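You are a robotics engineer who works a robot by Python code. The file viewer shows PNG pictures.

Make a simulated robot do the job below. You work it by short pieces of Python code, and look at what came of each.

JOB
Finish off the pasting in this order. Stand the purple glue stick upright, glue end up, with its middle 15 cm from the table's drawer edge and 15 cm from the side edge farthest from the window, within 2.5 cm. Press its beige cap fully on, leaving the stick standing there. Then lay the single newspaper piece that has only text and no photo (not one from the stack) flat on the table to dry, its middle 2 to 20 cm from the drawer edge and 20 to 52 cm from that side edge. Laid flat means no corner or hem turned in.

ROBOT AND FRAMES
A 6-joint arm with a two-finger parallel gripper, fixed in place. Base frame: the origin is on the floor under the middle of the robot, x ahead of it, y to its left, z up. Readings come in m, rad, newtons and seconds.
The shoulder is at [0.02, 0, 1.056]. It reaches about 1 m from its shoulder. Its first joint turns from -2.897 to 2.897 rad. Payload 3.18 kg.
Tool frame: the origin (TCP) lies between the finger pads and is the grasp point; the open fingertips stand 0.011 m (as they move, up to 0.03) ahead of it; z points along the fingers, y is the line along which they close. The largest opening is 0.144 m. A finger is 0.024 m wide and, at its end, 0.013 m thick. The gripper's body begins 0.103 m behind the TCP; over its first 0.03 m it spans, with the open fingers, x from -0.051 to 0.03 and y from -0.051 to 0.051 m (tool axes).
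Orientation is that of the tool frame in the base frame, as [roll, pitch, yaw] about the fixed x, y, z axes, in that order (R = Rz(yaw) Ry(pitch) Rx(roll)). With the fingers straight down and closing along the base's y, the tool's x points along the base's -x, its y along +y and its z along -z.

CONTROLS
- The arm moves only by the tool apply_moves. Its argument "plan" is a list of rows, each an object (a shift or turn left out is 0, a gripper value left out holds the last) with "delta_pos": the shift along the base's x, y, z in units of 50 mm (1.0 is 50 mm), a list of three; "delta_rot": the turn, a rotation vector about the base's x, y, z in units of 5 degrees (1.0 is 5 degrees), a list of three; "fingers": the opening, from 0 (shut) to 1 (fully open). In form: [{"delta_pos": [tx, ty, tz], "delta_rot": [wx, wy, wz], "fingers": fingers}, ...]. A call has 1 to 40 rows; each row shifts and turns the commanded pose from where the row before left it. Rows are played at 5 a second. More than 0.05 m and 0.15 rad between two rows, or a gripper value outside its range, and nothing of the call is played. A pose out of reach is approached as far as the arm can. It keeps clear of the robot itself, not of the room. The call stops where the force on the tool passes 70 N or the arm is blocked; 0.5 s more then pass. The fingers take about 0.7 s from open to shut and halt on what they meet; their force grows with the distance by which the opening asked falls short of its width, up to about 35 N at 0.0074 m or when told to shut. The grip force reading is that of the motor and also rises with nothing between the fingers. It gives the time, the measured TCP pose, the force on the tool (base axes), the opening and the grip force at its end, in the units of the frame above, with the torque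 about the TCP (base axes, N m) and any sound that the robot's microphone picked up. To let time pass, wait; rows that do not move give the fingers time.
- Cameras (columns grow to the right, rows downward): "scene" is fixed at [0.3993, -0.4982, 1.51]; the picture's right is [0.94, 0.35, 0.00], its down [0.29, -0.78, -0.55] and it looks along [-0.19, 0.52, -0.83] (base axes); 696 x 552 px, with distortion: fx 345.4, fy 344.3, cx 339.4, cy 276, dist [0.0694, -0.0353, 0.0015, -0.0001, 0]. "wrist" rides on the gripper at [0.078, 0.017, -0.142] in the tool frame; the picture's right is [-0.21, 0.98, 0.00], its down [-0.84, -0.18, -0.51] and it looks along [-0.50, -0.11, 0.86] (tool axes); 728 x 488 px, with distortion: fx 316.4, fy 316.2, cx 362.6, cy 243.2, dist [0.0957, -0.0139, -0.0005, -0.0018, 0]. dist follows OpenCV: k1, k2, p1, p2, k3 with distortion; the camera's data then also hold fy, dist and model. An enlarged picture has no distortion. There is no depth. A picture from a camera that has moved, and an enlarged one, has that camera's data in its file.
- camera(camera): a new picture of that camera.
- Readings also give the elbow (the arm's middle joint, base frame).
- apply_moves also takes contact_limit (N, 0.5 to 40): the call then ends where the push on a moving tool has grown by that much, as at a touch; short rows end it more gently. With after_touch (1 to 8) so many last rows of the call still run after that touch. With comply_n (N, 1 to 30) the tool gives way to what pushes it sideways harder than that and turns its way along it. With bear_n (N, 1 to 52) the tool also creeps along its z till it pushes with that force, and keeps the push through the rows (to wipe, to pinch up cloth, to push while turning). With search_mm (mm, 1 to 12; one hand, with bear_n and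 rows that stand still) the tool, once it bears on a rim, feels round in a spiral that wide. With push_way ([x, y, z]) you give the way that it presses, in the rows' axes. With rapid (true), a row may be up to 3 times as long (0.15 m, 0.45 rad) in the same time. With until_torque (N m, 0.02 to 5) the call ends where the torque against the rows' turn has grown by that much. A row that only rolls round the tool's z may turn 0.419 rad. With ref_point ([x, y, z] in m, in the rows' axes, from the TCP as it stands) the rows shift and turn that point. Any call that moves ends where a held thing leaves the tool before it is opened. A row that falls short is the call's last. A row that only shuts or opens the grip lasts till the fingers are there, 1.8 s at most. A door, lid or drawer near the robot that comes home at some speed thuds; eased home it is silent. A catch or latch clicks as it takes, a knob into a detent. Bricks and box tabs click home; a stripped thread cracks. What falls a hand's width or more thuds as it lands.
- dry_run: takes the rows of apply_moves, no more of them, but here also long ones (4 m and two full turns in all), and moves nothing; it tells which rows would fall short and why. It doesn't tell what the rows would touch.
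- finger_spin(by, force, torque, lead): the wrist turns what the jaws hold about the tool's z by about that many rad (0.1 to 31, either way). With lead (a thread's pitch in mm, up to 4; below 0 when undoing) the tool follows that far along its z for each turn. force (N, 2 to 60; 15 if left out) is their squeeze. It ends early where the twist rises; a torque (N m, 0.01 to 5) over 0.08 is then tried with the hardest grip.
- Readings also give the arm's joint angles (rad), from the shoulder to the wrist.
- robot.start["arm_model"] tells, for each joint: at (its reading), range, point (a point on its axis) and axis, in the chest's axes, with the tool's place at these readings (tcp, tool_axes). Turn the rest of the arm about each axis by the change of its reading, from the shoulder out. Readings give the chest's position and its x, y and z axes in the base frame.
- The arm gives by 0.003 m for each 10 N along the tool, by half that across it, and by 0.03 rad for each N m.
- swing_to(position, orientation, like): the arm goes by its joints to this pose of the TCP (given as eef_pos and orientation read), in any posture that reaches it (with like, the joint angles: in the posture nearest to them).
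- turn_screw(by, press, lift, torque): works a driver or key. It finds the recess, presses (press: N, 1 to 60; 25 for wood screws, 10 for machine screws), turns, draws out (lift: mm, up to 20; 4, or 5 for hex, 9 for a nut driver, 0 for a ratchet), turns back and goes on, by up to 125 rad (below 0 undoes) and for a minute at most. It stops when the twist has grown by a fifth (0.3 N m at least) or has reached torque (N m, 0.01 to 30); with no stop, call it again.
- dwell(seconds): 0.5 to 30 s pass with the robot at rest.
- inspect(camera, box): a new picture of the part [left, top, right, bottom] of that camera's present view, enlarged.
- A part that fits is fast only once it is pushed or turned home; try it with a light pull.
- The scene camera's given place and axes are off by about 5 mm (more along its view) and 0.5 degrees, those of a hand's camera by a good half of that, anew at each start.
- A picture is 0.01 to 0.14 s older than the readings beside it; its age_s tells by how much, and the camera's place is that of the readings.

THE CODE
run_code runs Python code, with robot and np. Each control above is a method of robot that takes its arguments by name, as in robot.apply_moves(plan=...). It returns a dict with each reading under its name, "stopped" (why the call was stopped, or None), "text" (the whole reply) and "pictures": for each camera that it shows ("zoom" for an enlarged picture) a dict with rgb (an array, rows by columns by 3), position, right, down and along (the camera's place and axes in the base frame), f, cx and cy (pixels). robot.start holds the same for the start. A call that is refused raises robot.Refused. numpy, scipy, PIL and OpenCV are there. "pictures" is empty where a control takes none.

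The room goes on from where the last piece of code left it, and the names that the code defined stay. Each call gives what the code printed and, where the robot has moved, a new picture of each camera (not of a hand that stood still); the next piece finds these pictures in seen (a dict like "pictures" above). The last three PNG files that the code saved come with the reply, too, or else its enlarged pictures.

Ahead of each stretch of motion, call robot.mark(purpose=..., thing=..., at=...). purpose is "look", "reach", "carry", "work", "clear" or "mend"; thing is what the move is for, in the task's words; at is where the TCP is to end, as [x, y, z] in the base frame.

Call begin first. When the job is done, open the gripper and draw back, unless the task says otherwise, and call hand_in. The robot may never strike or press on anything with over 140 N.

Request:
begin()

```text
The code runs in /workdir/runs/start0.
clock: 0.0
eef_pos: [0.2728, 0.2342, 0.9899]
orientation: [3.141, 0.0, 3.141]
force: [0.2, -0.7, -0.5]
wrist_torque: [-0.02, -0.01, -0.02]
width: 0.1438
grasp_force: 0.0
joint angles: [-0.747, 0.065, 0.0, 2.217, 0.0, 0.86, 0.745]
elbow: [0.0686, 0.0422, 1.445]
chest position: [-0.0003, 0.0004, 1.0563]
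chest axes: [[1.0, 0.0, 0.0], [0.0, 1.0, 0.0], [0.0, 0.0, 1.0]]
at 0 s; pictures: scene, wrist
```

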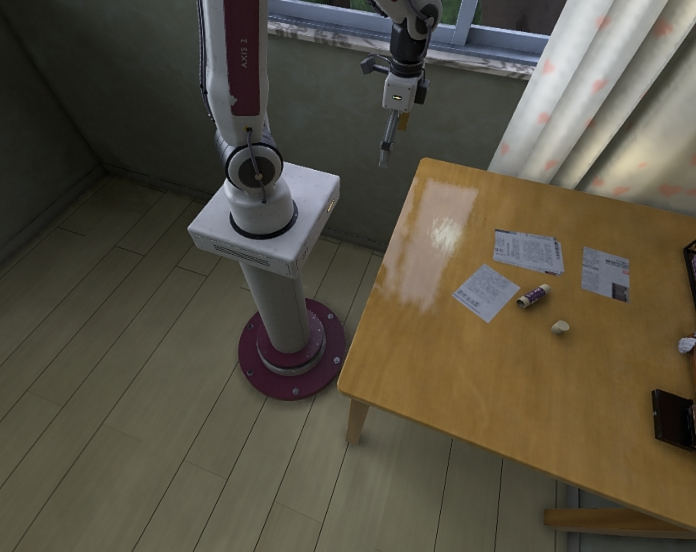

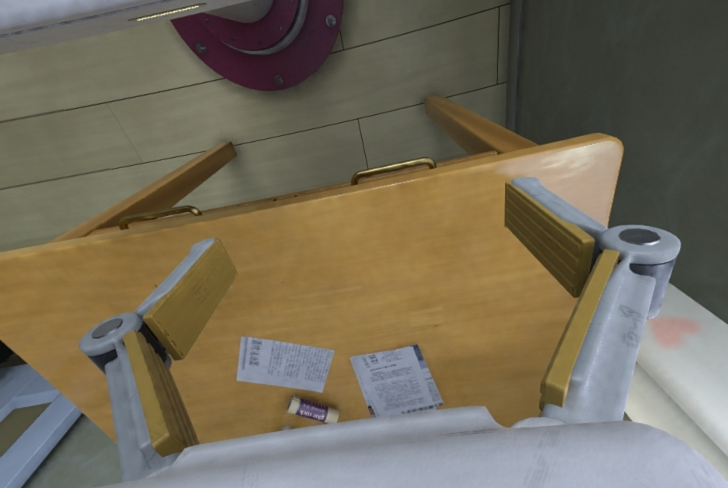

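```python
print({k:(v if k not in('pictures',) else None) for k,v in robot.start.items()})
for k,p in robot.start['pictures'].items():
    print(k,{a:b for a,b in p.items() if a!='rgb'})
r=robot.inspect(camera='scene',box=[440,210,650,360]); print(r['text'])
r=robot.inspect(camera='scene',box=[500,270,590,345])
r=robot.inspect(camera='wrist',box=[220,320,460,450])
```

```text
{'stopped': None, 'text': 'clock: 0.0\neef_pos: [0.2728, 0.2342, 0.9899]\norientation: [3.141, 0.0, 3.141]\nforce: [0.2, -0.7, -0.5]\nwrist_torque: [-0.02, -0.01, -0.02]\nwidth: 0.1438\ngrasp_force: 0.0\njoint angles: [-0.747, 0.065, 0.0, 2.217, 0.0, 0.86, 0.745]\nelbow: [0.0686, 0.0422, 1.445]\nchest position: [-0.0003, 0.0004, 1.0563]\nchest axes: [[1.0, 0.0, 0.0], [0.0, 1.0, 0.0], [0.0, 0.0, 1.0]]', 'clock': 0.0, 'eef_pos': [0.2728, 0.2342, 0.9899], 'orientation': [3.141, 0.0, 3.141], 'force': [0.2, -0.7, -0.5], 'wrist_torque': [-0.02, -0.01, -0.02], 'width': 0.1438, 'grasp_force': 0.0, 'joint angles': [-0.747, 0.065, 0.0, 2.217, 0.0, 0.86, 0.745], 'elbow': [0.0686, 0.0422, 1.445], 'chest position': [-0.0003, 0.0004, 1.0563], 'chest axes': [[1.0, 0.0, 0.0], [0.0, 1.0, 0.0], [0.0, 0.0, 1.0]], 'pictures': None, 'arm_model': {'at': [-0.74665, 0.06475, 0.0, 2.21587, 0.00087, 0.8601, 0.7456], 'range': [[-2.86234, 2.86234], [-1.46608, 2.05949], [0.0, 0.0], [0.03491, 2.56563], [-2.86234, 2.86234], [-2.00713, 0.95993], [-3.00197, 3.00197]], 'point': [[0.02, 0.0, -0.1684], [0.02, 0.0, 0.0], [0.0256, 0.0052, 0.1178], [0.0667, 0.0432, 0.3902], [0.145, 0.1157, 0.349], [0.2724, 0.2335, 0.1998], [0.2724, 0.2336, 0.1298]], 'axis': [[0.0, 0.0, -1.0], [-0.6791, 0.734, 0.0], [0.0, 0.0, 0.0], [-0.6791, 0.734, 0.0], [0.5567, 0.5151, -0.6518], [-0.6788, 0.7344, 0.0006], [0.0001, 0.001, -1.0]], 'slides': [False, False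, False, False, False, False, False], 'tcp': [0.2724, 0.2338, -0.0662], 'tool_axes': [[-1.0, -0.0005, -0.0001], [-0.0005, 1.0, 0.001], [0.0001, 0.001, -1.0]]}}
scene {'position': array([ 0.3993, -0.4982,  1.51  ]), 'right': array([0.9362, 0.3514, 0.    ]), 'down': array([ 0.2927, -0.7799, -0.5532]), 'along': array([-0.1944,  0.5179, -0.8331]), 'f': 345.4, 'cx': 339.4, 'cy': 276.0, 'fy': 344.3, 'dist': array([ 0.0694, -0.0353,  0.0015, -0.0001,  0.    ]), 'model': 'radial', 'age_s': 0.041}
wrist {'position': array([0.1957, 0.2481, 1.1332]), 'right': array([0.2067, 0.9784, 0.0012]), 'down': array([ 0.8428, -0.1787,  0.5077]), 'along': array([ 0.497 , -0.104 , -0.8615]), 'f': 316.4, 'cx': 362.6, 'cy': 243.2, 'fy': 316.2, 'dist': array([ 0.0957, -0.0139, -0.0005, -0.0018,  0.    ]), 'model': 'radial', 'age_s': 0.02}
3.46 times; it has an f, cx and cy of its own
at 4 s; pictures: 002_zoom.png, 003_zoom.png, 004_zoom.png
```

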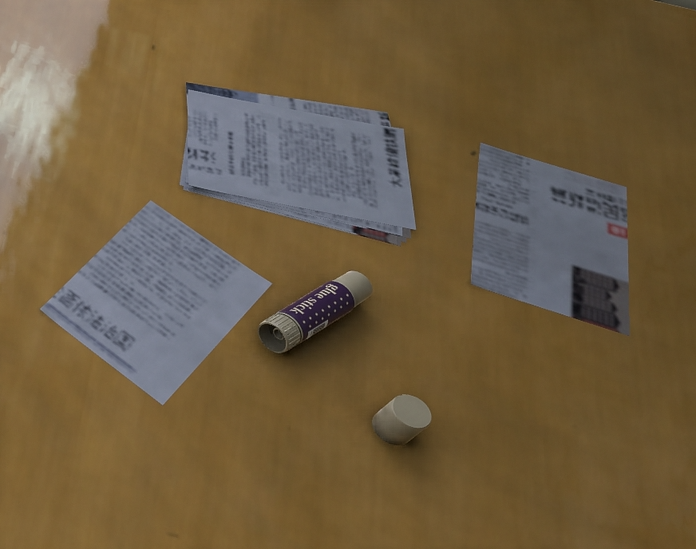

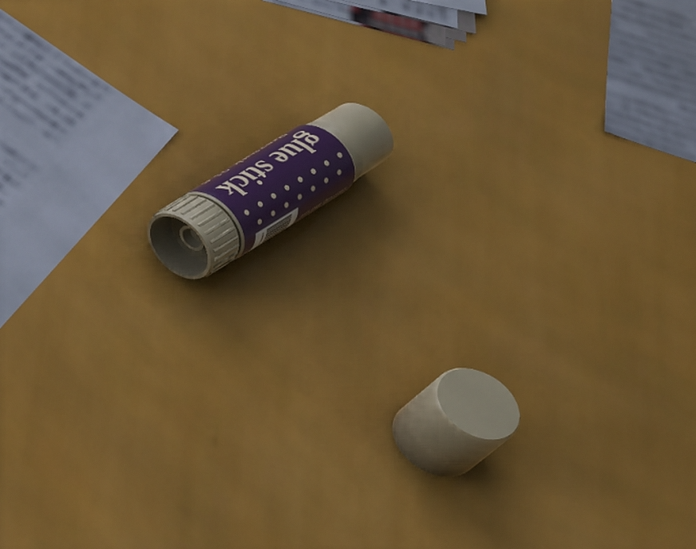

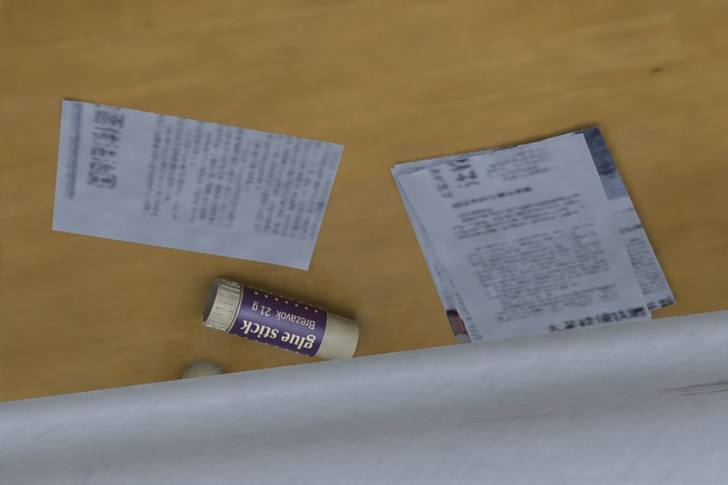

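```python
import cv2
from PIL import Image
from scipy.spatial.transform import Rotation as Rot
def ray(p,u,v):
    if 'dist' in p and p.get('dist') is not None and np.any(p['dist']):
        K=np.array([[p['f'],0,p['cx']],[0,p.get('fy',p['f']),p['cy']],[0,0,1]])
        x,y=cv2.undistortPointsIter(np.array([[[u,v]]],float),K,np.array(p['dist']),None,None,(3,100,1e-9))[0,0]
    else:
        x=(u-p['cx'])/p['f']; y=(v-p['cy'])/p.get('fy',p['f'])
    d=x*np.array(p['right'])+y*np.array(p['down'])+np.array(p['along'])
    return np.array(p['position']),d/np.linalg.norm(d)
def onz(p,u,v,z):
    o,d=ray(p,u,v); return o+d*(z-o[2])/d[2]
def proj(p,X):
    X=np.array(X,float)-p['position']
    c=np.array([X@p['right'],X@p['down'],X@p['along']])
    if p.get('dist') is not None and np.any(p['dist']):
        K=np.array([[p['f'],0,p['cx']],[0,p.get('fy',p['f']),p['cy']],[0,0,1]])
        return cv2.projectPoints(c[None],np.zeros(3),np.zeros(3),K,np.array(p['dist']))[0][0,0]
    return np.array([p['cx']+p['f']*c[0]/c[2],p['cy']+p.get('fy',p['f'])*c[1]/c[2]])
def tri(*rays):
    A=np.zeros((3,3));b=np.zeros(3)
    for o,d in rays:
        M=np.eye(3)-np.outer(d,d);A+=M;b+=M@o
    X=np.linalg.solve(A,b)
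    return X,[float(np.linalg.norm(np.cross(X-o,d))) for o,d in rays]
def Z(cam,box):
    return robot.inspect(camera=cam,box=box)['pictures']['zoom']
np.set_printoptions(precision=4,suppress=True,linewidth=150)
S0=robot.start['pictures']['scene'];W0=robot.start['pictures']['wrist']
zs=Z('scene',[440,210,650,360]); zs2=Z('scene',[500,270,590,345]); zw=Z('wrist',[220,320,460,450])
print({a:b for a,b in zs.items() if a!='rgb'})
for a,b in [((40,310),(63,99)),((151,200),(344,145)),((271,284),(307,270)),((163,404),(52,230)),((187,83),(598,125))]:
    print(tri(ray(zs,*a),ray(zw,*b)))
za=Z('scene',[320,350,410,420]); zb=Z('scene',[390,135,480,205]); zc=Z('wrist',[530,110,650,200])
```

```text
{'position': array([ 0.3993, -0.4982,  1.51  ]), 'right': array([0.9362, 0.3514, 0.    ]), 'down': array([ 0.2927, -0.7799, -0.5532]), 'along': array([-0.1944,  0.5179, -0.8331]), 'f': 1194.1, 'cx': -344.6, 'cy': 244.1, 'age_s': 0.034}
(array([ 0.507 , -0.0035,  0.7894]), [0.005596619832914311, 0.005596619832914217])
(array([0.5667, 0.1221, 0.7889]), [0.005961812018719412, 0.005961812018719669])
(array([0.6569, 0.0773, 0.7901]), [0.006770609506301658, 0.006770609506301696])
(array([ 0.597 , -0.0472,  0.7902]), [0.005784541266206437, 0.00578454126620648])
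(array([0.5773, 0.2488, 0.7902]), [0.006126222042371154, 0.0061262220423710335])
at 4 s; pictures: 008_zoom.png, 009_zoom.png, 010_zoom.png
```

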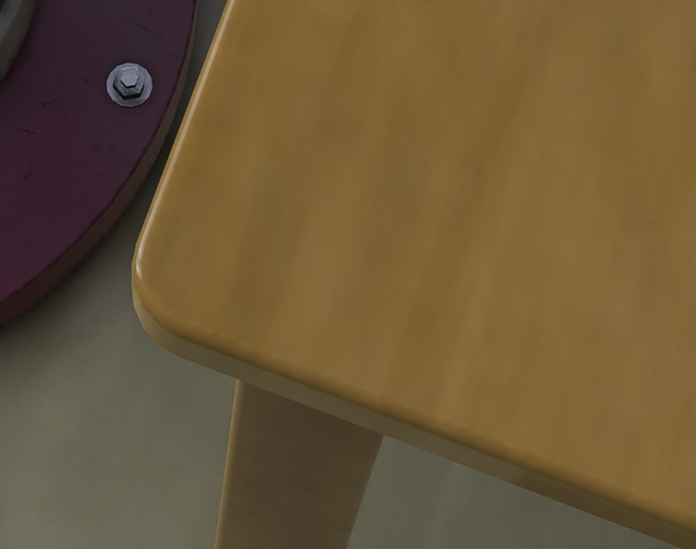

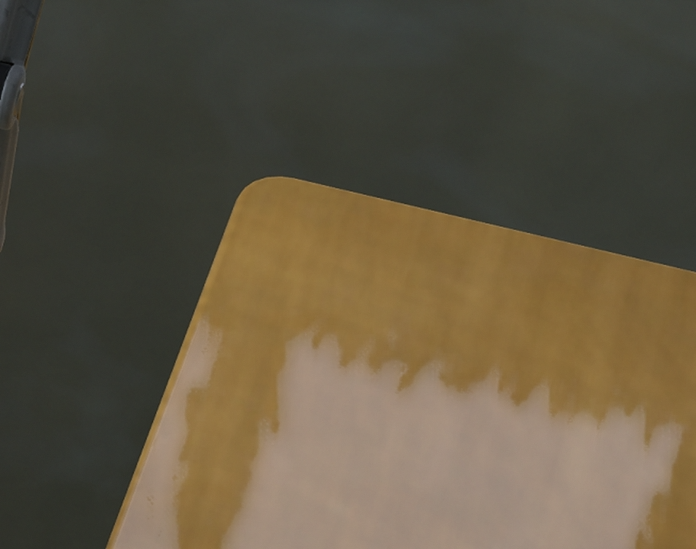

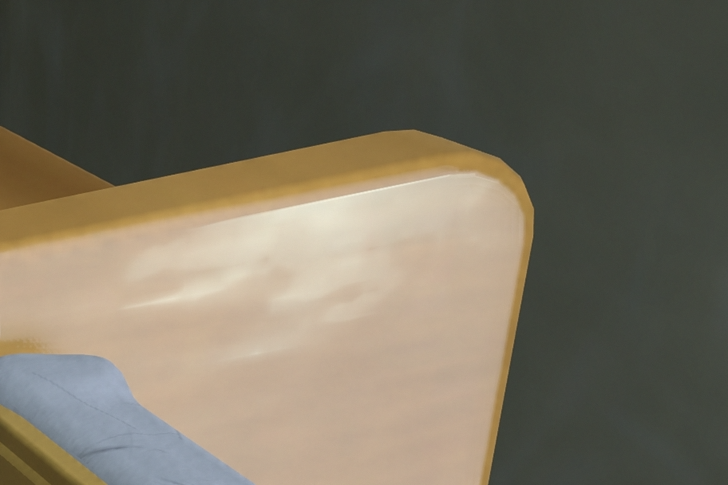

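```python
for zt in (0.78,0.79):
    print('z',zt)
    print('drawer edge S',[onz(za,*q,zt) for q in [(227,0),(140,235)]],[onz(zb,*q,zt) for q in [(236,202),(106,548)]])
    print('side edge S',[onz(za,*q,zt) for q in [(200,344),(695,527)]],onz(S0,695,528,zt))
    print('win side S',[onz(zb,*q,zt) for q in [(300,179),(695,270)]])
    print('drawer W',[onz(zc,*q,zt) for q in [(0,244),(420,158)]],onz(W0,0,259,zt),onz(W0,250,212,zt))
    print('win side W',[onz(zc,*q,zt) for q in [(533,240),(491,484)]])
    print('side W',onz(W0,0,337,zt),onz(W0,110,438,zt))
    print('paper S',[onz(zs,*q,zt) for q in [(40,310),(151,200),(271,284),(163,404)]])
    print('paper W',[onz(zw,*q,zt) for q in [(63,99),(344,145),(307,270),(52,230)]])
zd=Z('wrist',[0,220,200,460]); ze=Z('scene',[350,40,450,180]); zf=Z('scene',[560,180,696,552])
```

```text
z 0.78
drawer edge S [array([ 0.3179, -0.2189,  0.78  ]), array([ 0.3184, -0.2906,  0.78  ])] [array([0.3161, 0.466 , 0.78  ]), array([0.3166, 0.2531, 0.78  ])]
side edge S [array([ 0.3436, -0.3122,  0.78  ]), array([ 0.4783, -0.3108,  0.78  ])] [ 0.9666 -0.3101  0.78  ]
win side S [array([0.3378, 0.4899, 0.78  ]), array([0.5007, 0.4898, 0.78  ])]
drawer W [array([0.3272, 0.3932, 0.78  ]), array([0.3268, 0.474 , 0.78  ])] [ 0.3301 -0.2305  0.78  ] [0.3285 0.0815 0.78  ]
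win side W [array([0.3487, 0.4989, 0.78  ]), array([0.4033, 0.4996, 0.78  ])]
side W [ 0.4441 -0.3236  0.78  ] [ 0.707  -0.3277  0.78  ]
paper S [array([ 0.5035, -0.0011,  0.78  ]), array([0.564 , 0.1239, 0.78  ]), array([0.6548, 0.0787, 0.78  ]), array([ 0.5947, -0.0453,  0.78  ])]
paper W [array([ 0.5223, -0.0096,  0.78  ]), array([0.5842, 0.1205, 0.78  ]), array([0.6806, 0.0736, 0.78  ]), array([ 0.6167, -0.0557,  0.78  ])]
z 0.79
drawer edge S [array([ 0.319 , -0.2228,  0.79  ]), array([ 0.3195, -0.2935,  0.79  ])] [array([0.3173, 0.4527, 0.79  ]), array([0.3178, 0.2428, 0.79  ])]
side edge S [array([ 0.3444, -0.3148,  0.79  ]), array([ 0.4772, -0.3134,  0.79  ])] [ 0.9589 -0.3127  0.79  ]
win side S [array([0.3386, 0.4764, 0.79  ]), array([0.4993, 0.4762, 0.79  ])]
drawer W [array([0.3234, 0.3891, 0.79  ]), array([0.3231, 0.4677, 0.79  ])] [ 0.3263 -0.2169  0.79  ] [0.3247 0.0862 0.79  ]
win side W [array([0.3444, 0.4918, 0.79  ]), array([0.3975, 0.4925, 0.79  ])]
side W [ 0.437  -0.3074  0.79  ] [ 0.6925 -0.3114  0.79  ]
paper S [array([ 0.5021, -0.008 ,  0.79  ]), array([0.5617, 0.1154, 0.79  ]), array([0.6513, 0.0708, 0.79  ]), array([ 0.592 , -0.0515,  0.79  ])]
paper W [array([ 0.513 , -0.0023,  0.79  ]), array([0.5732, 0.1241, 0.79  ]), array([0.6669, 0.0786, 0.79  ]), array([ 0.6048, -0.0471,  0.79  ])]
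at 4 s; pictures: 011_zoom.png, 012_zoom.png, 013_zoom.png
```

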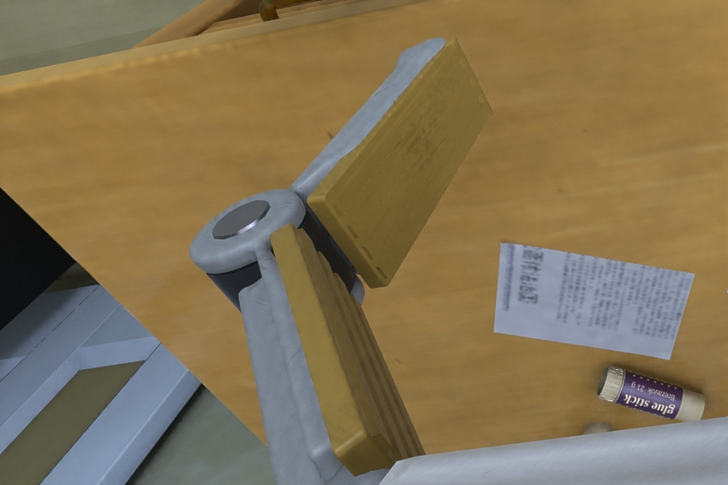

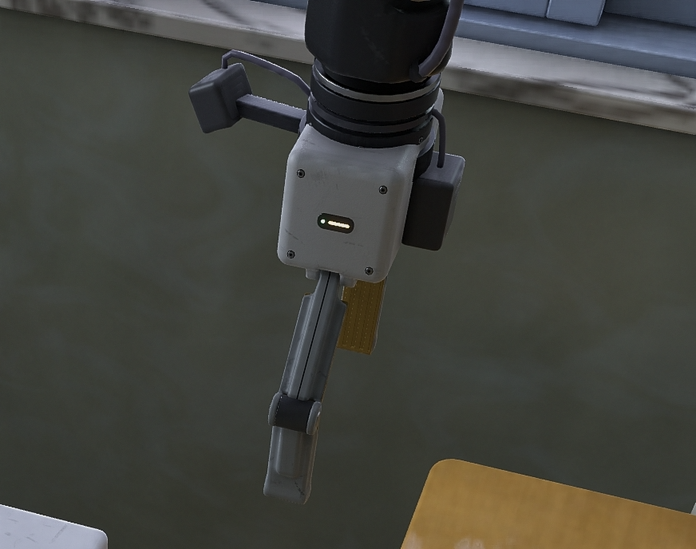

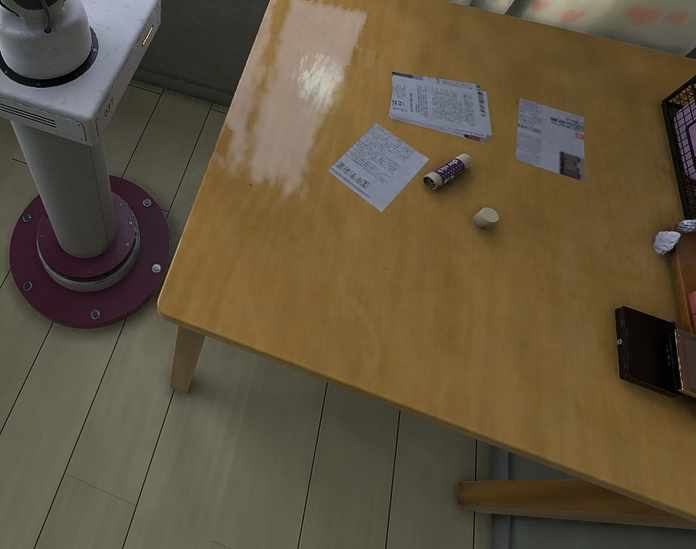

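```python
am=robot.start['arm_model']; CH=np.array([0,0,1.0563])
q0=np.array(am['at']); PT=np.array(am['point']); AX=np.array(am['axis']); RG=np.array(am['range'])
def fk(q,allp=False):
    R=np.eye(3);t=np.zeros(3);pts=[]
    for i in range(7):
        pts.append(R@PT[i]+t+CH)
        if i==2: continue
        Ri=Rot.from_rotvec(AX[i]/np.linalg.norm(AX[i])*(q[i]-q0[i])).as_matrix()
        t=R@(PT[i]-Ri@PT[i])+t; R=R@Ri
    p=R@np.array(am['tcp'])+t+CH; Rt=R@np.array(am['tool_axes']).T
    return (p,Rt,pts) if allp else (p,Rt)
from scipy.optimize import least_squares
IDX=[0,1,3,4,5,6]
def ik(p,R,qi,bounded=False):
    def f(x):
        q=np.zeros(7);q[IDX]=x;pp,RR=fk(q)
        return np.r_[pp-p,0.3*Rot.from_matrix(RR@R.T).as_rotvec()]
    x0=np.array(qi,float)[IDX]
    if bounded: s=least_squares(f,np.clip(x0,RG[IDX,0]+1e-4,RG[IDX,1]-1e-4),bounds=(RG[IDX,0],RG[IDX,1]))
    else: s=least_squares(f,x0,method='lm')
    q=np.zeros(7);q[IDX]=s.x
    return q,np.linalg.norm(s.fun),np.min(np.minimum(q-RG[:,0],RG[:,1]-q)[IDX])
print(fk(robot.start['joint angles']))
# stick
print('knob S',onz(zs2,179,246,0.785+0.013),'glue end S',onz(zs2,366,133,0.785+0.013))
print('knob W',onz(zw,211,301,0.79+0.013),'glue end W',onz(zw,353,341,0.79+0.013))
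print('cap top',onz(zs2,478,403,0.785+0.028),'cap bottom',onz(zs2,433,438,0.785))
for h in (0.02,0.025,0.03): print(h,onz(zs2,478,403,0.785+h),np.linalg.norm(onz(zs2,437,394,0.785+h)-onz(zs2,520,412,0.785+h)))
zg=Z('scene',[510,275,560,315]); zh=Z('scene',[540,311,580,343]); zi=Z('wrist',[275,385,350,435])
```

```text
(array([0.2721, 0.2334, 0.9897]), array([[-1.    , -0.002 , -0.0004],
       [-0.002 ,  1.    , -0.0004],
       [ 0.0004, -0.0004, -1.    ]]))
knob S [0.653  0.0203 0.798 ] glue end S [0.7066 0.0854 0.798 ]
knob W [0.6644 0.0258 0.803 ] glue end W [0.717  0.0933 0.803 ]
cap top [ 0.7359 -0.0148  0.813 ] cap bottom [ 0.7367 -0.0128  0.785 ]
0.02 [ 0.7397 -0.0092  0.805 ] 0.02378145989234999
0.025 [ 0.7373 -0.0127  0.81  ] 0.023612797056234126
0.03 [ 0.7349 -0.0161  0.815 ] 0.023444134220118044
at 4 s; pictures: 014_zoom.png, 015_zoom.png, 016_zoom.png
```

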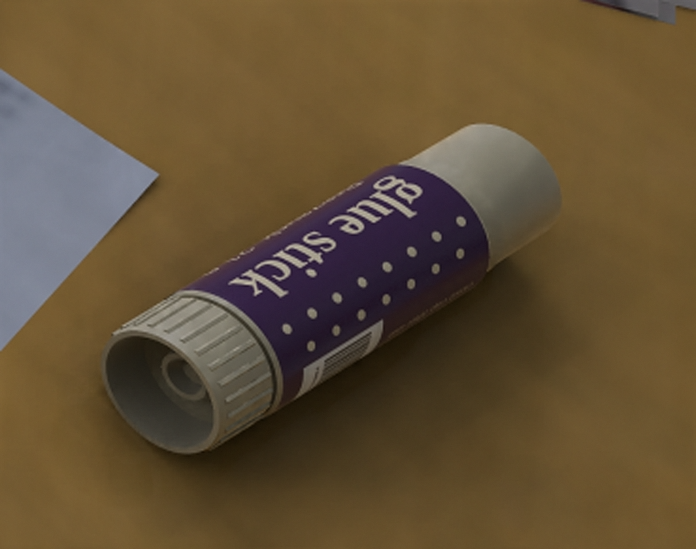

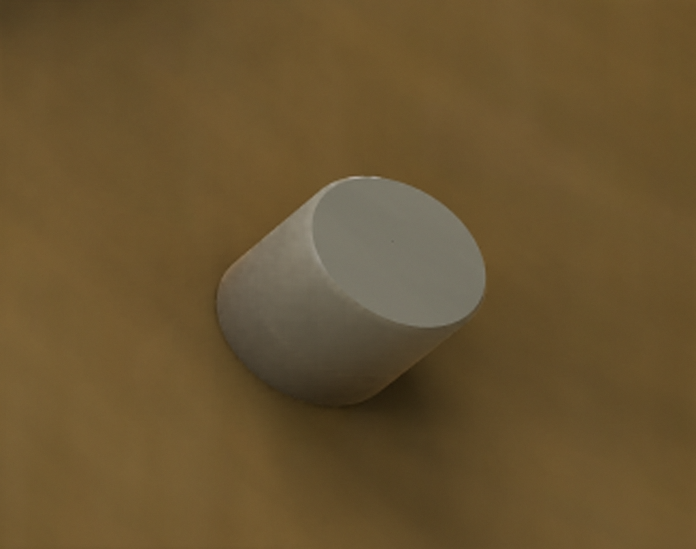

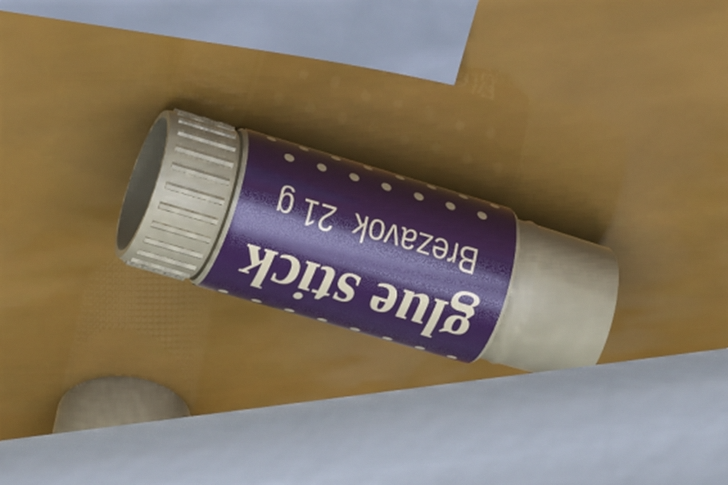

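```python
ZT=0.787
ang=np.radians(51.3); a=np.array([np.cos(ang),np.sin(ang),0]); UP=np.array([0,0,1.])
SC=np.array([0.685,0.056,ZT+0.0125])
def frame(z,y):
    z=z/np.linalg.norm(z);y=y-z*(y@z);y/=np.linalg.norm(y);return np.c_[np.cross(y,z),y,z]
def pickR(beta,gam,s,a=a):
    b=np.radians(beta)
    R=frame(-np.sin(b)*a-np.cos(b)*UP,s*np.cross(UP,a))
    return Rot.from_rotvec(a*np.radians(gam)).as_matrix()@R
def allik(p,R):
    out=[]
    for q5,q6 in [(0,0.8),(1.5,0.8),(-1.5,0.8),(1.5,-1),(-1.5,-1),(2.6,-1),(-2.6,-1),(0,-0.8)]:
        q,e,m=ik(p,R,[-np.arctan2(p[1],p[0]),0.8,0,1.3,q5,q6,0])
        q=(q+np.pi)%(2*np.pi)-np.pi
        m=np.min(np.minimum(q-RG[:,0],RG[:,1]-q)[IDX])
        if e<1e-3 and q[3]>0 and not any(np.allclose(q,o[0],atol=0.02) for o in out): out.append((q,m))
    return out
for beta in (0,10,20,30):
  for gam in (0,-10,-20):
    R=pickR(beta,gam,1); p=SC-R[:,2]*0.02
    print(beta,gam,R[:,2].round(2),[(q.round(2),round(m,2)) for q,m in allik(p,R)])
```

```text
0 0 [ 0.  0. -1.] [(array([-0.08,  1.04,  0.  ,  1.07,  0.  ,  1.04, -0.81]), np.float64(-0.08)), (array([-0.08,  1.04,  0.  ,  1.07, -3.14, -1.04,  2.33]), np.float64(-0.28))]
0 -10 [ 0.14 -0.11 -0.98] [(array([-0.14,  0.95,  0.  ,  1.28, -0.18,  0.81, -0.64]), np.float64(0.15)), (array([-0.14,  0.95,  0.  ,  1.28,  2.97, -0.8 ,  2.5 ]), np.float64(-0.1))]
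0 -20 [ 0.27 -0.21 -0.94] [(array([-0.2 ,  0.89,  0.  ,  1.44, -0.46,  0.63, -0.35]), np.float64(0.33)), (array([-0.2 ,  0.89,  0.  ,  1.44,  2.68, -0.63,  2.79]), np.float64(0.18))]
10 0 [-0.11 -0.14 -0.98] [(array([-0.14,  1.17,  0.  ,  0.8 , -0.12,  1.31, -0.72]), np.float64(-0.35)), (array([-0.14,  1.17,  0.  ,  0.8 ,  3.02, -1.3 ,  2.42]), np.float64(-0.16))]
10 -10 [ 0.02 -0.24 -0.97] [(array([-0.19,  1.06,  0.  ,  1.05, -0.28,  1.07, -0.55]), np.float64(-0.11)), (array([-0.19,  1.06,  0.  ,  1.05,  2.86, -1.07,  2.59]), np.float64(0.0))]
10 -20 [ 0.15 -0.35 -0.93] [(array([-0.24,  0.99,  0.  ,  1.24, -0.49,  0.9 , -0.31]), np.float64(0.06)), (array([-0.24,  0.99,  0.  ,  1.24,  2.65, -0.9 ,  2.83]), np.float64(0.17))]
20 0 [-0.21 -0.27 -0.94] []
20 -10 [-0.09 -0.37 -0.93] [(array([-0.23,  1.22,  0.  ,  0.74, -0.35,  1.37, -0.53]), np.float64(-0.41)), (array([-0.23,  1.22,  0.  ,  0.74,  2.79, -1.37,  2.61]), np.float64(0.07))]
20 -20 [ 0.04 -0.47 -0.88] [(array([-0.28,  1.13,  0.  ,  0.98, -0.52,  1.2 , -0.32]), np.float64(-0.24)), (array([-0.28,  1.13,  0.  ,  0.98,  2.62, -1.19,  2.82]), np.float64(0.18))]
30 0 [-0.31 -0.39 -0.87] []
30 -10 [-0.2  -0.48 -0.85] []
30 -20 [-0.08 -0.58 -0.81] [(array([-0.31,  1.35,  0.  ,  0.56, -0.55,  1.54, -0.39]), np.float64(-0.58)), (array([-0.31,  1.35,  0.  ,  0.56,  2.59, -1.54,  2.75]), np.float64(0.25))]
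at 4 s; pictures: none, as the robot has not moved
```

```python
TG=np.array([0.47,-0.161])
def placeR(beta,az):
    n=np.array([np.cos(np.radians(az)),np.sin(np.radians(az)),0]); b=np.radians(beta)
    z=np.cos(b)*n-np.sin(b)*UP; x=np.sin(b)*n+np.cos(b)*UP
    return np.c_[x,np.cross(z,x),z]
for beta,gam in [(3,-10),(5,-10),(5,-12),(6,-14),(7,-15),(8,-16)]:
    R=pickR(beta,gam,-1); p=SC+a*0.008-R[:,2]*0.022
    print(beta,gam,[(q.round(2),round(m,2)) for q,m in allik(p,R)][:1],[(q.round(2),round(m,2)) for q,m in allik(p-R[:,2]*0.04,R)][:1])
for az in range(-120,121,15):
    R=placeR(5,az); p=np.r_[TG,ZT+0.052]-R[:,2]*0.022
    print(az,(p-0.266*R[:,2]).round(2),[(q.round(2),round(m,2)) for q,m in allik(p,R) if m>-0.2])
zj=Z('scene',[170,0,470,330])
```

```text
3 -10 [(array([-0.16,  0.99,  0.  ,  1.18, -0.21,  0.9 ,  2.54]), np.float64(0.06))] [(array([-0.17,  0.93,  0.  ,  1.18, -0.2 ,  0.96,  2.53]), np.float64(-0.0))]
5 -10 [(array([-0.17,  1.01,  0.  ,  1.14, -0.23,  0.96,  2.56]), np.float64(0.0))] [(array([-0.18,  0.95,  0.  ,  1.13, -0.22,  1.02,  2.55]), np.float64(-0.06))]
5 -12 [(array([-0.18,  0.99,  0.  ,  1.18, -0.27,  0.92,  2.6 ]), np.float64(0.04))] [(array([-0.2 ,  0.93,  0.  ,  1.18, -0.26,  0.98,  2.59]), np.float64(-0.02))]
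6 -14 [(array([-0.2 ,  0.99,  0.  ,  1.19, -0.32,  0.91,  2.65]), np.float64(0.05))] [(array([-0.22,  0.93,  0.  ,  1.19, -0.31,  0.97,  2.65]), np.float64(-0.01))]
7 -15 [(array([-0.21,  1.  ,  0.  ,  1.19, -0.35,  0.92,  2.68]), np.float64(0.04))] [(array([-0.23,  0.94,  0.  ,  1.19, -0.34,  0.98,  2.68]), np.float64(-0.02))]
8 -16 [(array([-0.22,  1.  ,  0.  ,  1.18, -0.38,  0.93,  2.71]), np.float64(0.03))] [(array([-0.24,  0.94,  0.  ,  1.18, -0.37,  0.99,  2.71]), np.float64(-0.03))]
-120 [0.61 0.09 0.86] [(array([-0.15,  1.29,  0.  ,  1.29,  2.2 , -1.83,  2.7 ]), np.float64(0.18))]
-105 [0.54 0.12 0.86] [(array([-0.22,  1.2 ,  0.  ,  1.58,  2.05, -1.65,  2.82]), np.float64(0.19))]
-90 [0.47 0.13 0.86] [(array([-0.27,  1.13,  0.  ,  1.84,  1.85, -1.53,  2.98]), np.float64(0.02))]
-75 [0.4  0.12 0.86] [(array([-0.3 ,  1.1 ,  0.  ,  2.08,  1.61, -1.48, -3.1 ]), np.float64(-0.1))]
-60 [0.33 0.09 0.86] [(array([-0.28,  1.1 ,  0.  ,  2.3 ,  1.31, -1.55, -2.89]), np.float64(0.11))]
-45 [0.27 0.04 0.86] [(array([-0.17,  1.16,  0.  ,  2.47,  0.98, -1.77, -2.74]), np.float64(0.09))]
-30 [ 0.22 -0.02  0.86] [(array([ 0.09,  1.23,  0.  ,  2.59,  0.51, -2.09, -2.83]), np.float64(-0.09))]
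-15 [ 0.19 -0.09  0.86] [(array([ 0.46,  1.25,  0.  ,  2.61, -0.25, -2.18,  2.98]), np.float64(-0.18))]
0 [ 0.18 -0.16  0.86] [(array([ 0.78,  1.19,  0.  ,  2.53, -0.83, -1.89,  2.73]), np.float64(0.04))]
15 [ 0.19 -0.24  0.86] [(array([ 0.94,  1.12,  0.  ,  2.37, -1.19, -1.61,  2.82]), np.float64(0.18))]
30 [ 0.22 -0.3   0.86] [(array([ 0.99,  1.09,  0.  ,  2.17, -1.5 , -1.49,  3.02]), np.float64(-0.02))]
45 [ 0.27 -0.36  0.86] [(array([ 0.97,  1.11,  0.  ,  1.93, -1.77, -1.5 , -3.05]), np.float64(-0.05))]
60 [ 0.33 -0.41  0.86] [(array([ 0.93,  1.17,  0.  ,  1.68, -1.98, -1.6 , -2.87]), np.float64(0.13))]
75 [ 0.4  -0.44  0.86] [(array([ 0.86,  1.25,  0.  ,  1.4 , -2.15, -1.76, -2.74]), np.float64(0.25))]
90 [ 0.47 -0.45  0.86] [(array([ 0.78,  1.36,  0.  ,  1.1 , -2.28, -1.96, -2.64]), np.float64(0.05))]
105 [ 0.54 -0.44  0.86] [(array([ 0.7 ,  1.51,  0.  ,  0.73, -2.36, -2.2 , -2.55]), np.float64(-0.19))]
120 [ 0.61 -0.41  0.86] []
at 4 s; pictures: 017_zoom.png
```

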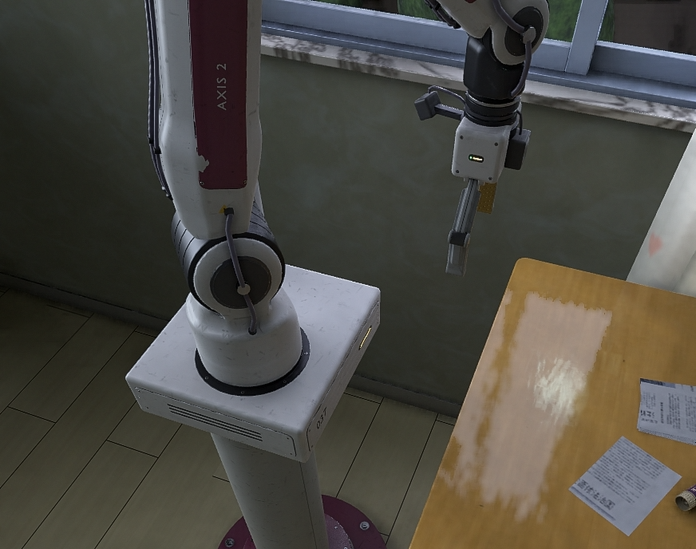

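```python
ST={'r':robot.start}; LOG=[]
def pose(r=None):
    r=r or ST['r']; return np.array(r['eef_pos']),Rot.from_euler('xyz',r['orientation']).as_matrix()
def rows_from(poses,p0,R0,fing=None):
    rows=[]
    for i,(p,R) in enumerate(poses):
        row={'delta_pos':((p-p0)/0.05).tolist(),'delta_rot':(Rot.from_matrix(R@R0.T).as_rotvec()/np.radians(5)).tolist()}
        if fing is not None: row['fingers']=float(fing[i] if np.ndim(fing) else fing)
        rows.append(row);p0,R0=p,R
    return rows
def ease(n,k=0.3):
    t=(np.arange(n)+0.5)/n; v=np.minimum(1,np.minimum(t,1-t)/k); return np.cumsum(v)/v.sum()
def bez(P,s):
    P=[np.array(x,float) for x in P]
    while len(P)>1: P=[(1-s)*x+s*y for x,y in zip(P,P[1:])]
    return P[0]
def path(p1,R1,via=(),w=None,vp=0.04,vr=0.13,nmin=3,start=None):
    p0,R0=start or pose(); rv=Rot.from_matrix(R1@R0.T).as_rotvec()
    for n in range(nmin,200):
        S=ease(n); ps=[(bez([p0,*via,p1],s),Rot.from_rotvec(rv*s).as_matrix()@R0) for s in S]
        f=None if w is None else np.clip((ST['r']['width']+(w-ST['r']['width'])*np.minimum(1,S*1.5))/0.144,0,1)
        rows=rows_from(ps,p0,R0,f)
        if max(np.linalg.norm(r['delta_pos']) for r in rows)*0.05<=vp and max(np.linalg.norm(r['delta_rot']) for r in rows)*np.radians(5)<=vr: return rows
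def go(rows,**k):
    r=robot.apply_moves(plan=rows,**k);ST['r']=r;LOG.append(r);print(r['text']);return r
Rg=pickR(4,-11,-1); pg=SC+a*0.011-Rg[:,2]*0.023
Rpre=pickR(0,-12,-1); ppre=pg-Rpre[:,2]*0.06
print(ppre,allik(ppre,Rpre)[:1])
rows=path(ppre,Rpre,via=[[0.58,0.11,0.99]],w=0.06)
print(len(rows)); print(robot.dry_run(plan=rows)['text'])
def trace(rows,show=1):
    p,R=pose();q=np.array(ST['r']['joint angles'])
    for i,r in enumerate(rows):
        p=p+0.05*np.array(r['delta_pos']);R=Rot.from_rotvec(np.radians(5)*np.array(r['delta_rot'])).as_matrix()@R
        q,e,m=ik(p,R,q)
        if i%show==0 or i==len(rows)-1: print(i,p.round(3),q.round(2),round(e,4),round(m,2))
trace(rows,2)
```

```text
[0.6797 0.0764 0.8807] [(array([-0.1781,  0.8501,  0.    ,  1.2804, -0.2043,  0.8825,  2.5443]), np.float64(0.07746875717445612))]
25
every row is in reach
0 [0.275 0.233 0.99 ] [-0.74  0.07  0.    2.21  0.    0.86  0.75] 0.0 0.1
2 [0.294 0.226 0.99 ] [-0.69  0.08  0.    2.19 -0.    0.86  0.77] 0.0 0.1
4 [0.329 0.211 0.989] [-0.6   0.12  0.    2.15 -0.01  0.85  0.82] 0.0 0.11
6 [0.38  0.191 0.986] [-0.5   0.19  0.    2.07 -0.02  0.84  0.92] 0.0 0.12
8 [0.439 0.168 0.98 ] [-0.39  0.28  0.    1.97 -0.03  0.83  1.08] 0.0 0.13
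10 [0.492 0.147 0.971] [-0.32  0.37  0.    1.86 -0.05  0.82  1.28] 0.0 0.14
12 [0.54  0.128 0.959] [-0.27  0.46  0.    1.74 -0.07  0.82  1.5 ] 0.0 0.14
14 [0.582 0.112 0.945] [-0.23  0.56  0.    1.63 -0.1   0.82  1.73] 0.0 0.14
16 [0.619 0.098 0.927] [-0.21  0.65  0.    1.52 -0.13  0.84  1.99] 0.0 0.12
18 [0.649 0.087 0.909] [-0.19  0.74  0.    1.41 -0.17  0.85  2.23] 0.0 0.11
20 [0.667 0.081 0.894] [-0.18  0.8   0.    1.34 -0.19  0.87  2.4 ] 0.0 0.09
22 [0.677 0.077 0.884] [-0.18  0.84  0.    1.3  -0.2   0.88  2.51] 0.0 0.08
24 [0.68  0.076 0.881] [-0.18  0.85  0.    1.28 -0.2   0.88  2.54] 0.0 0.08
at 4 s; pictures: scene, wrist
```

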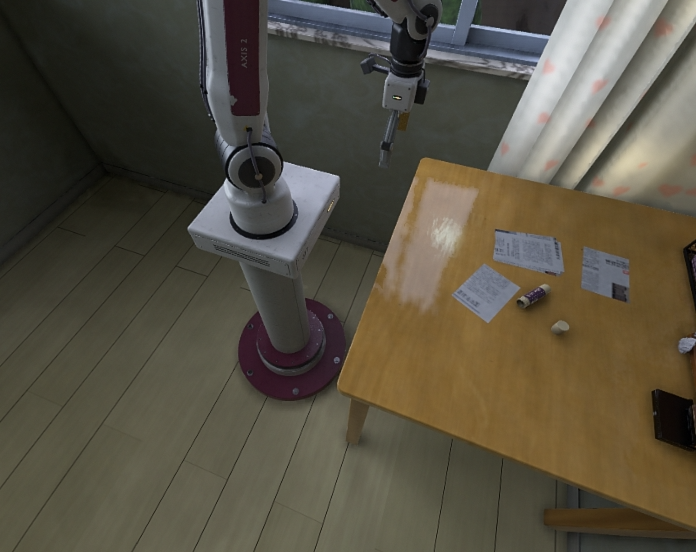

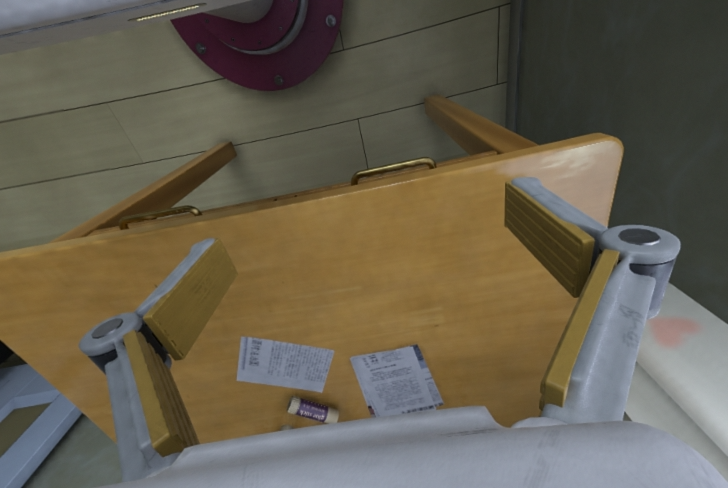

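```python
fL0=Z('wrist',[120,225,260,365]); fR0=Z('wrist',[480,165,620,305])
pw0=Z('wrist',[226,322,346,402]); pw0b=Z('wrist',[338,338,458,418])
ps0=Z('scene',[430,248,546,340]); ps0b=Z('scene',[475,205,591,297]); ps0c=Z('scene',[548,228,664,320])
robot.mark(purpose='reach',thing='purple glue stick',at=pg.tolist())
r=go(rows)
```

```text
clock: 9.0
eef_pos: [0.68, 0.0765, 0.8816]
orientation: [2.933, 0.004, 0.896]
force: [0.2, 0.2, 0.4]
wrist_torque: [-0.01, 0.01, 0.03]
width: 0.0597
grasp_force: 0.1
joint angles: [-0.178, 0.85, 0.0, 1.281, -0.206, 0.883, 2.543]
elbow: [0.3367, 0.0568, 1.2889]
joints allow a turn about the tool's z of: [0.349, -5.411]
chest position: [-0.0003, 0.0004, 1.0563]
chest axes: [[1.0, 0.0, 0.0], [0.0, 1.0, 0.0], [0.0, 0.0, 1.0]]
at 9 s; pictures: scene, wrist, 024_zoom.png, 025_zoom.png, 026_zoom.png
```

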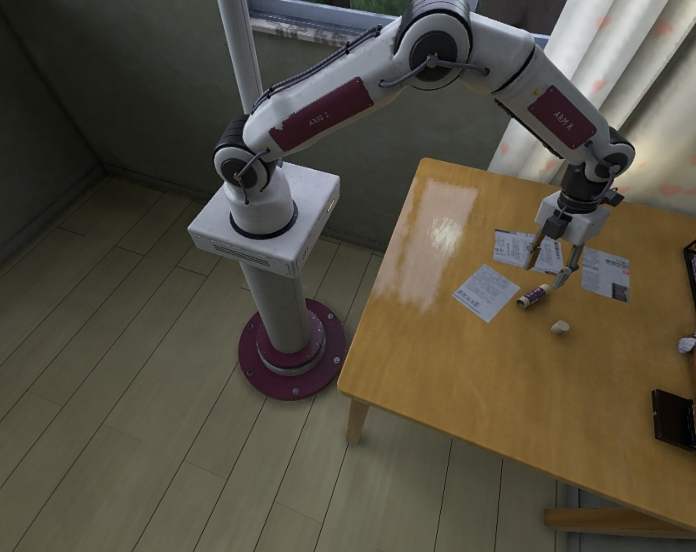

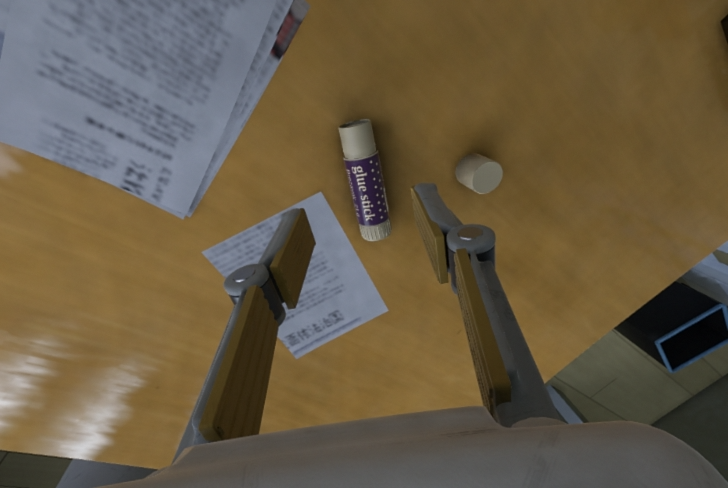

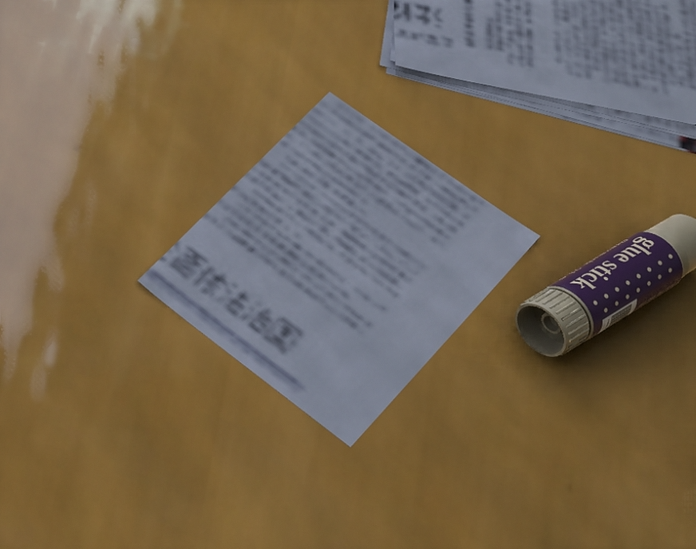

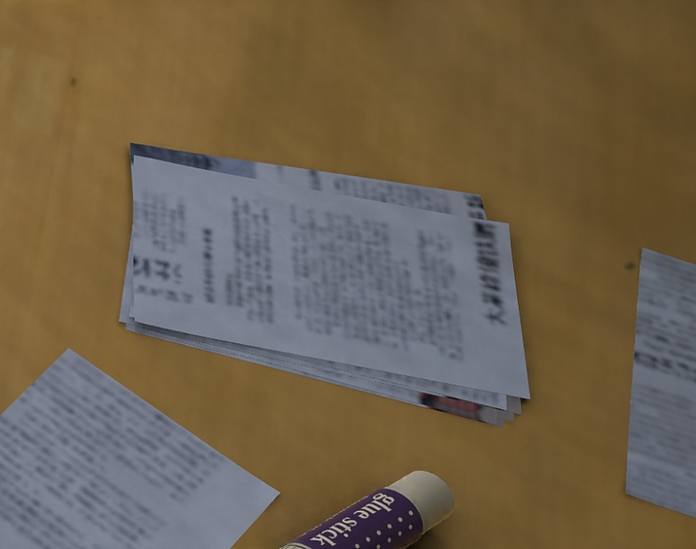

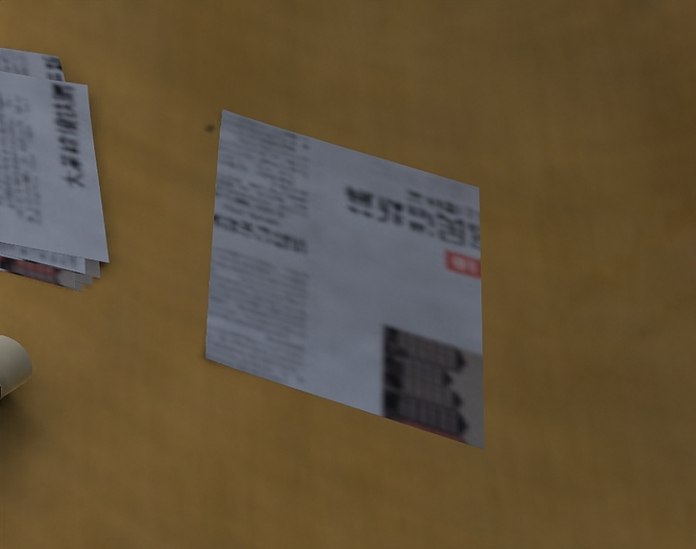

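```python
W1=seen['wrist']; R1=ST['r']
pw1=Z('wrist',[170,185,430,365]); sw1=Z('wrist',[270,110,480,250]); cw1=Z('wrist',[430,140,530,206])
```

```text
at 13 s; pictures: 029_zoom.png, 030_zoom.png, 031_zoom.png
```

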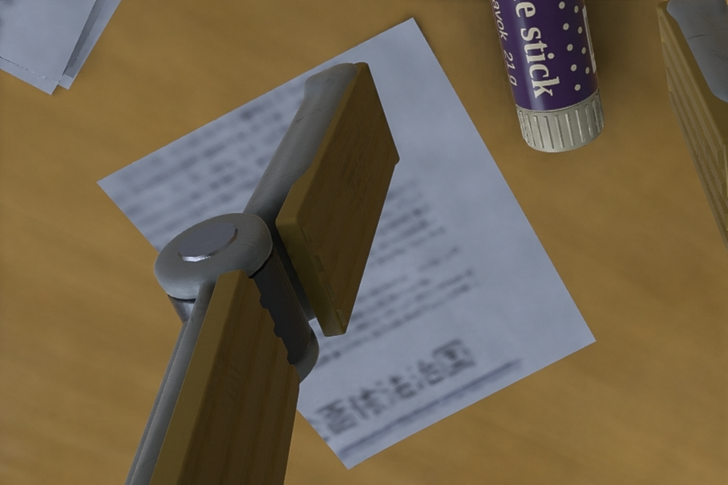

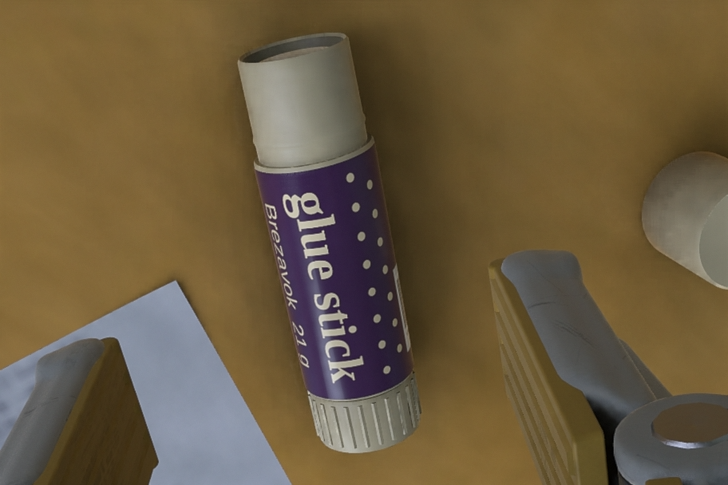

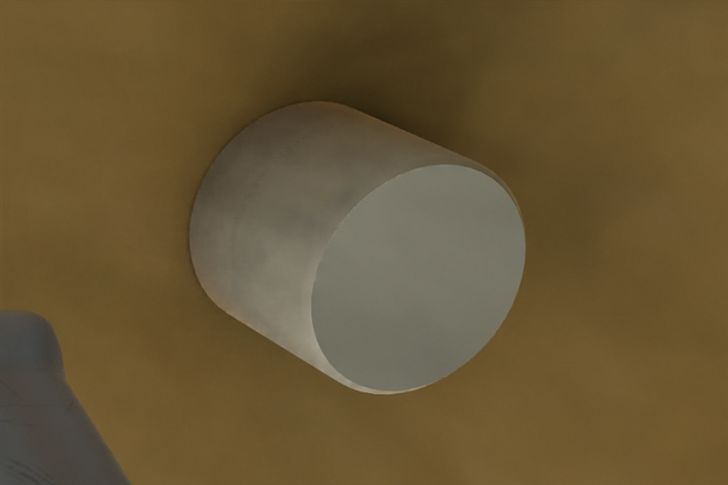

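```python
fs1=Z('scene',[495,215,611,307])
Image.fromarray(pw0['rgb']).save('a.png');Image.fromarray(pw0b['rgb']).save('b.png');Image.fromarray(fs1['rgb']).save('c.png')
```

```text
at 13 s; pictures: a.png, b.png, c.png
```

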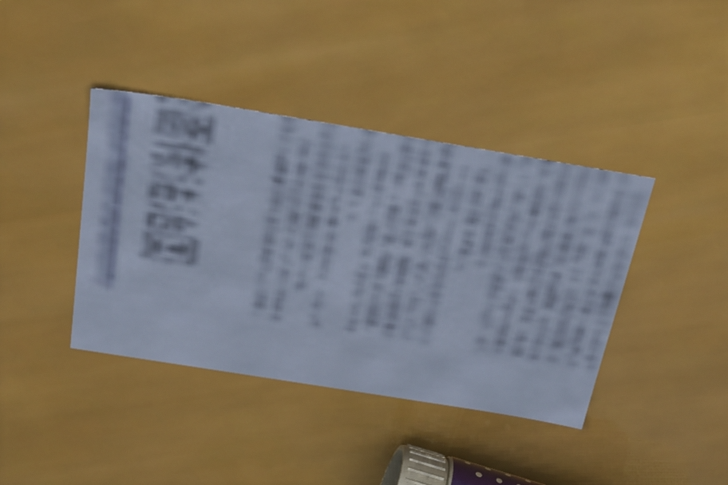

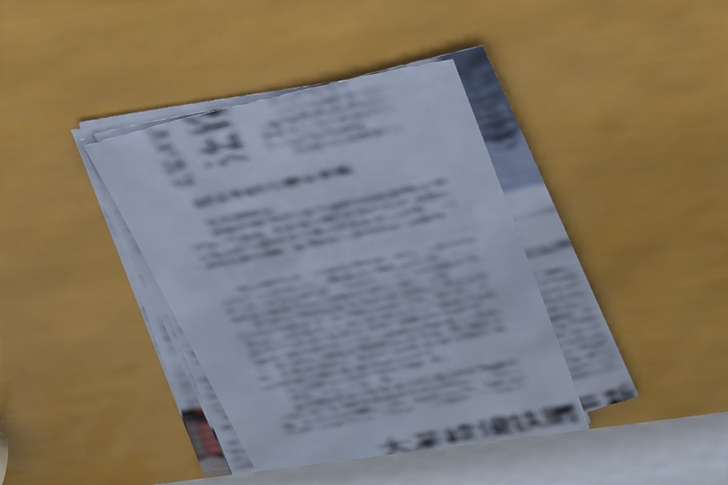

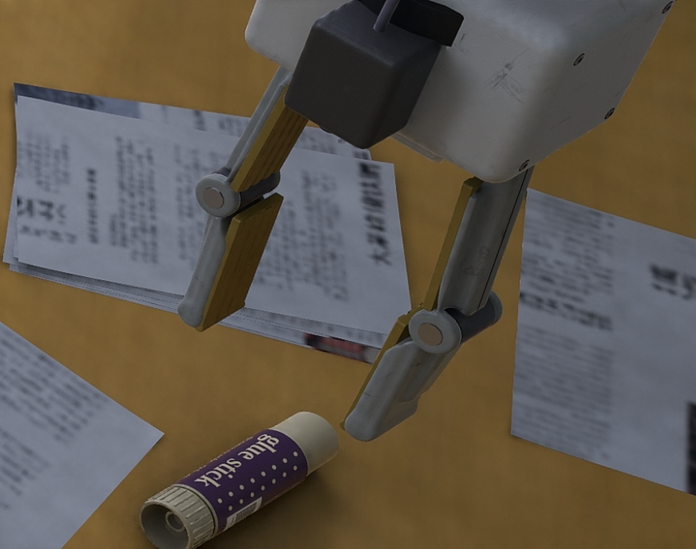

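```python
fL1=Z('wrist',[215,200,385,314]); fR1=Z('wrist',[345,175,515,289]); fs1b=Z('scene',[515,245,579,296])
```

```text
at 17 s; pictures: 033_zoom.png, 034_zoom.png, 035_zoom.png
```

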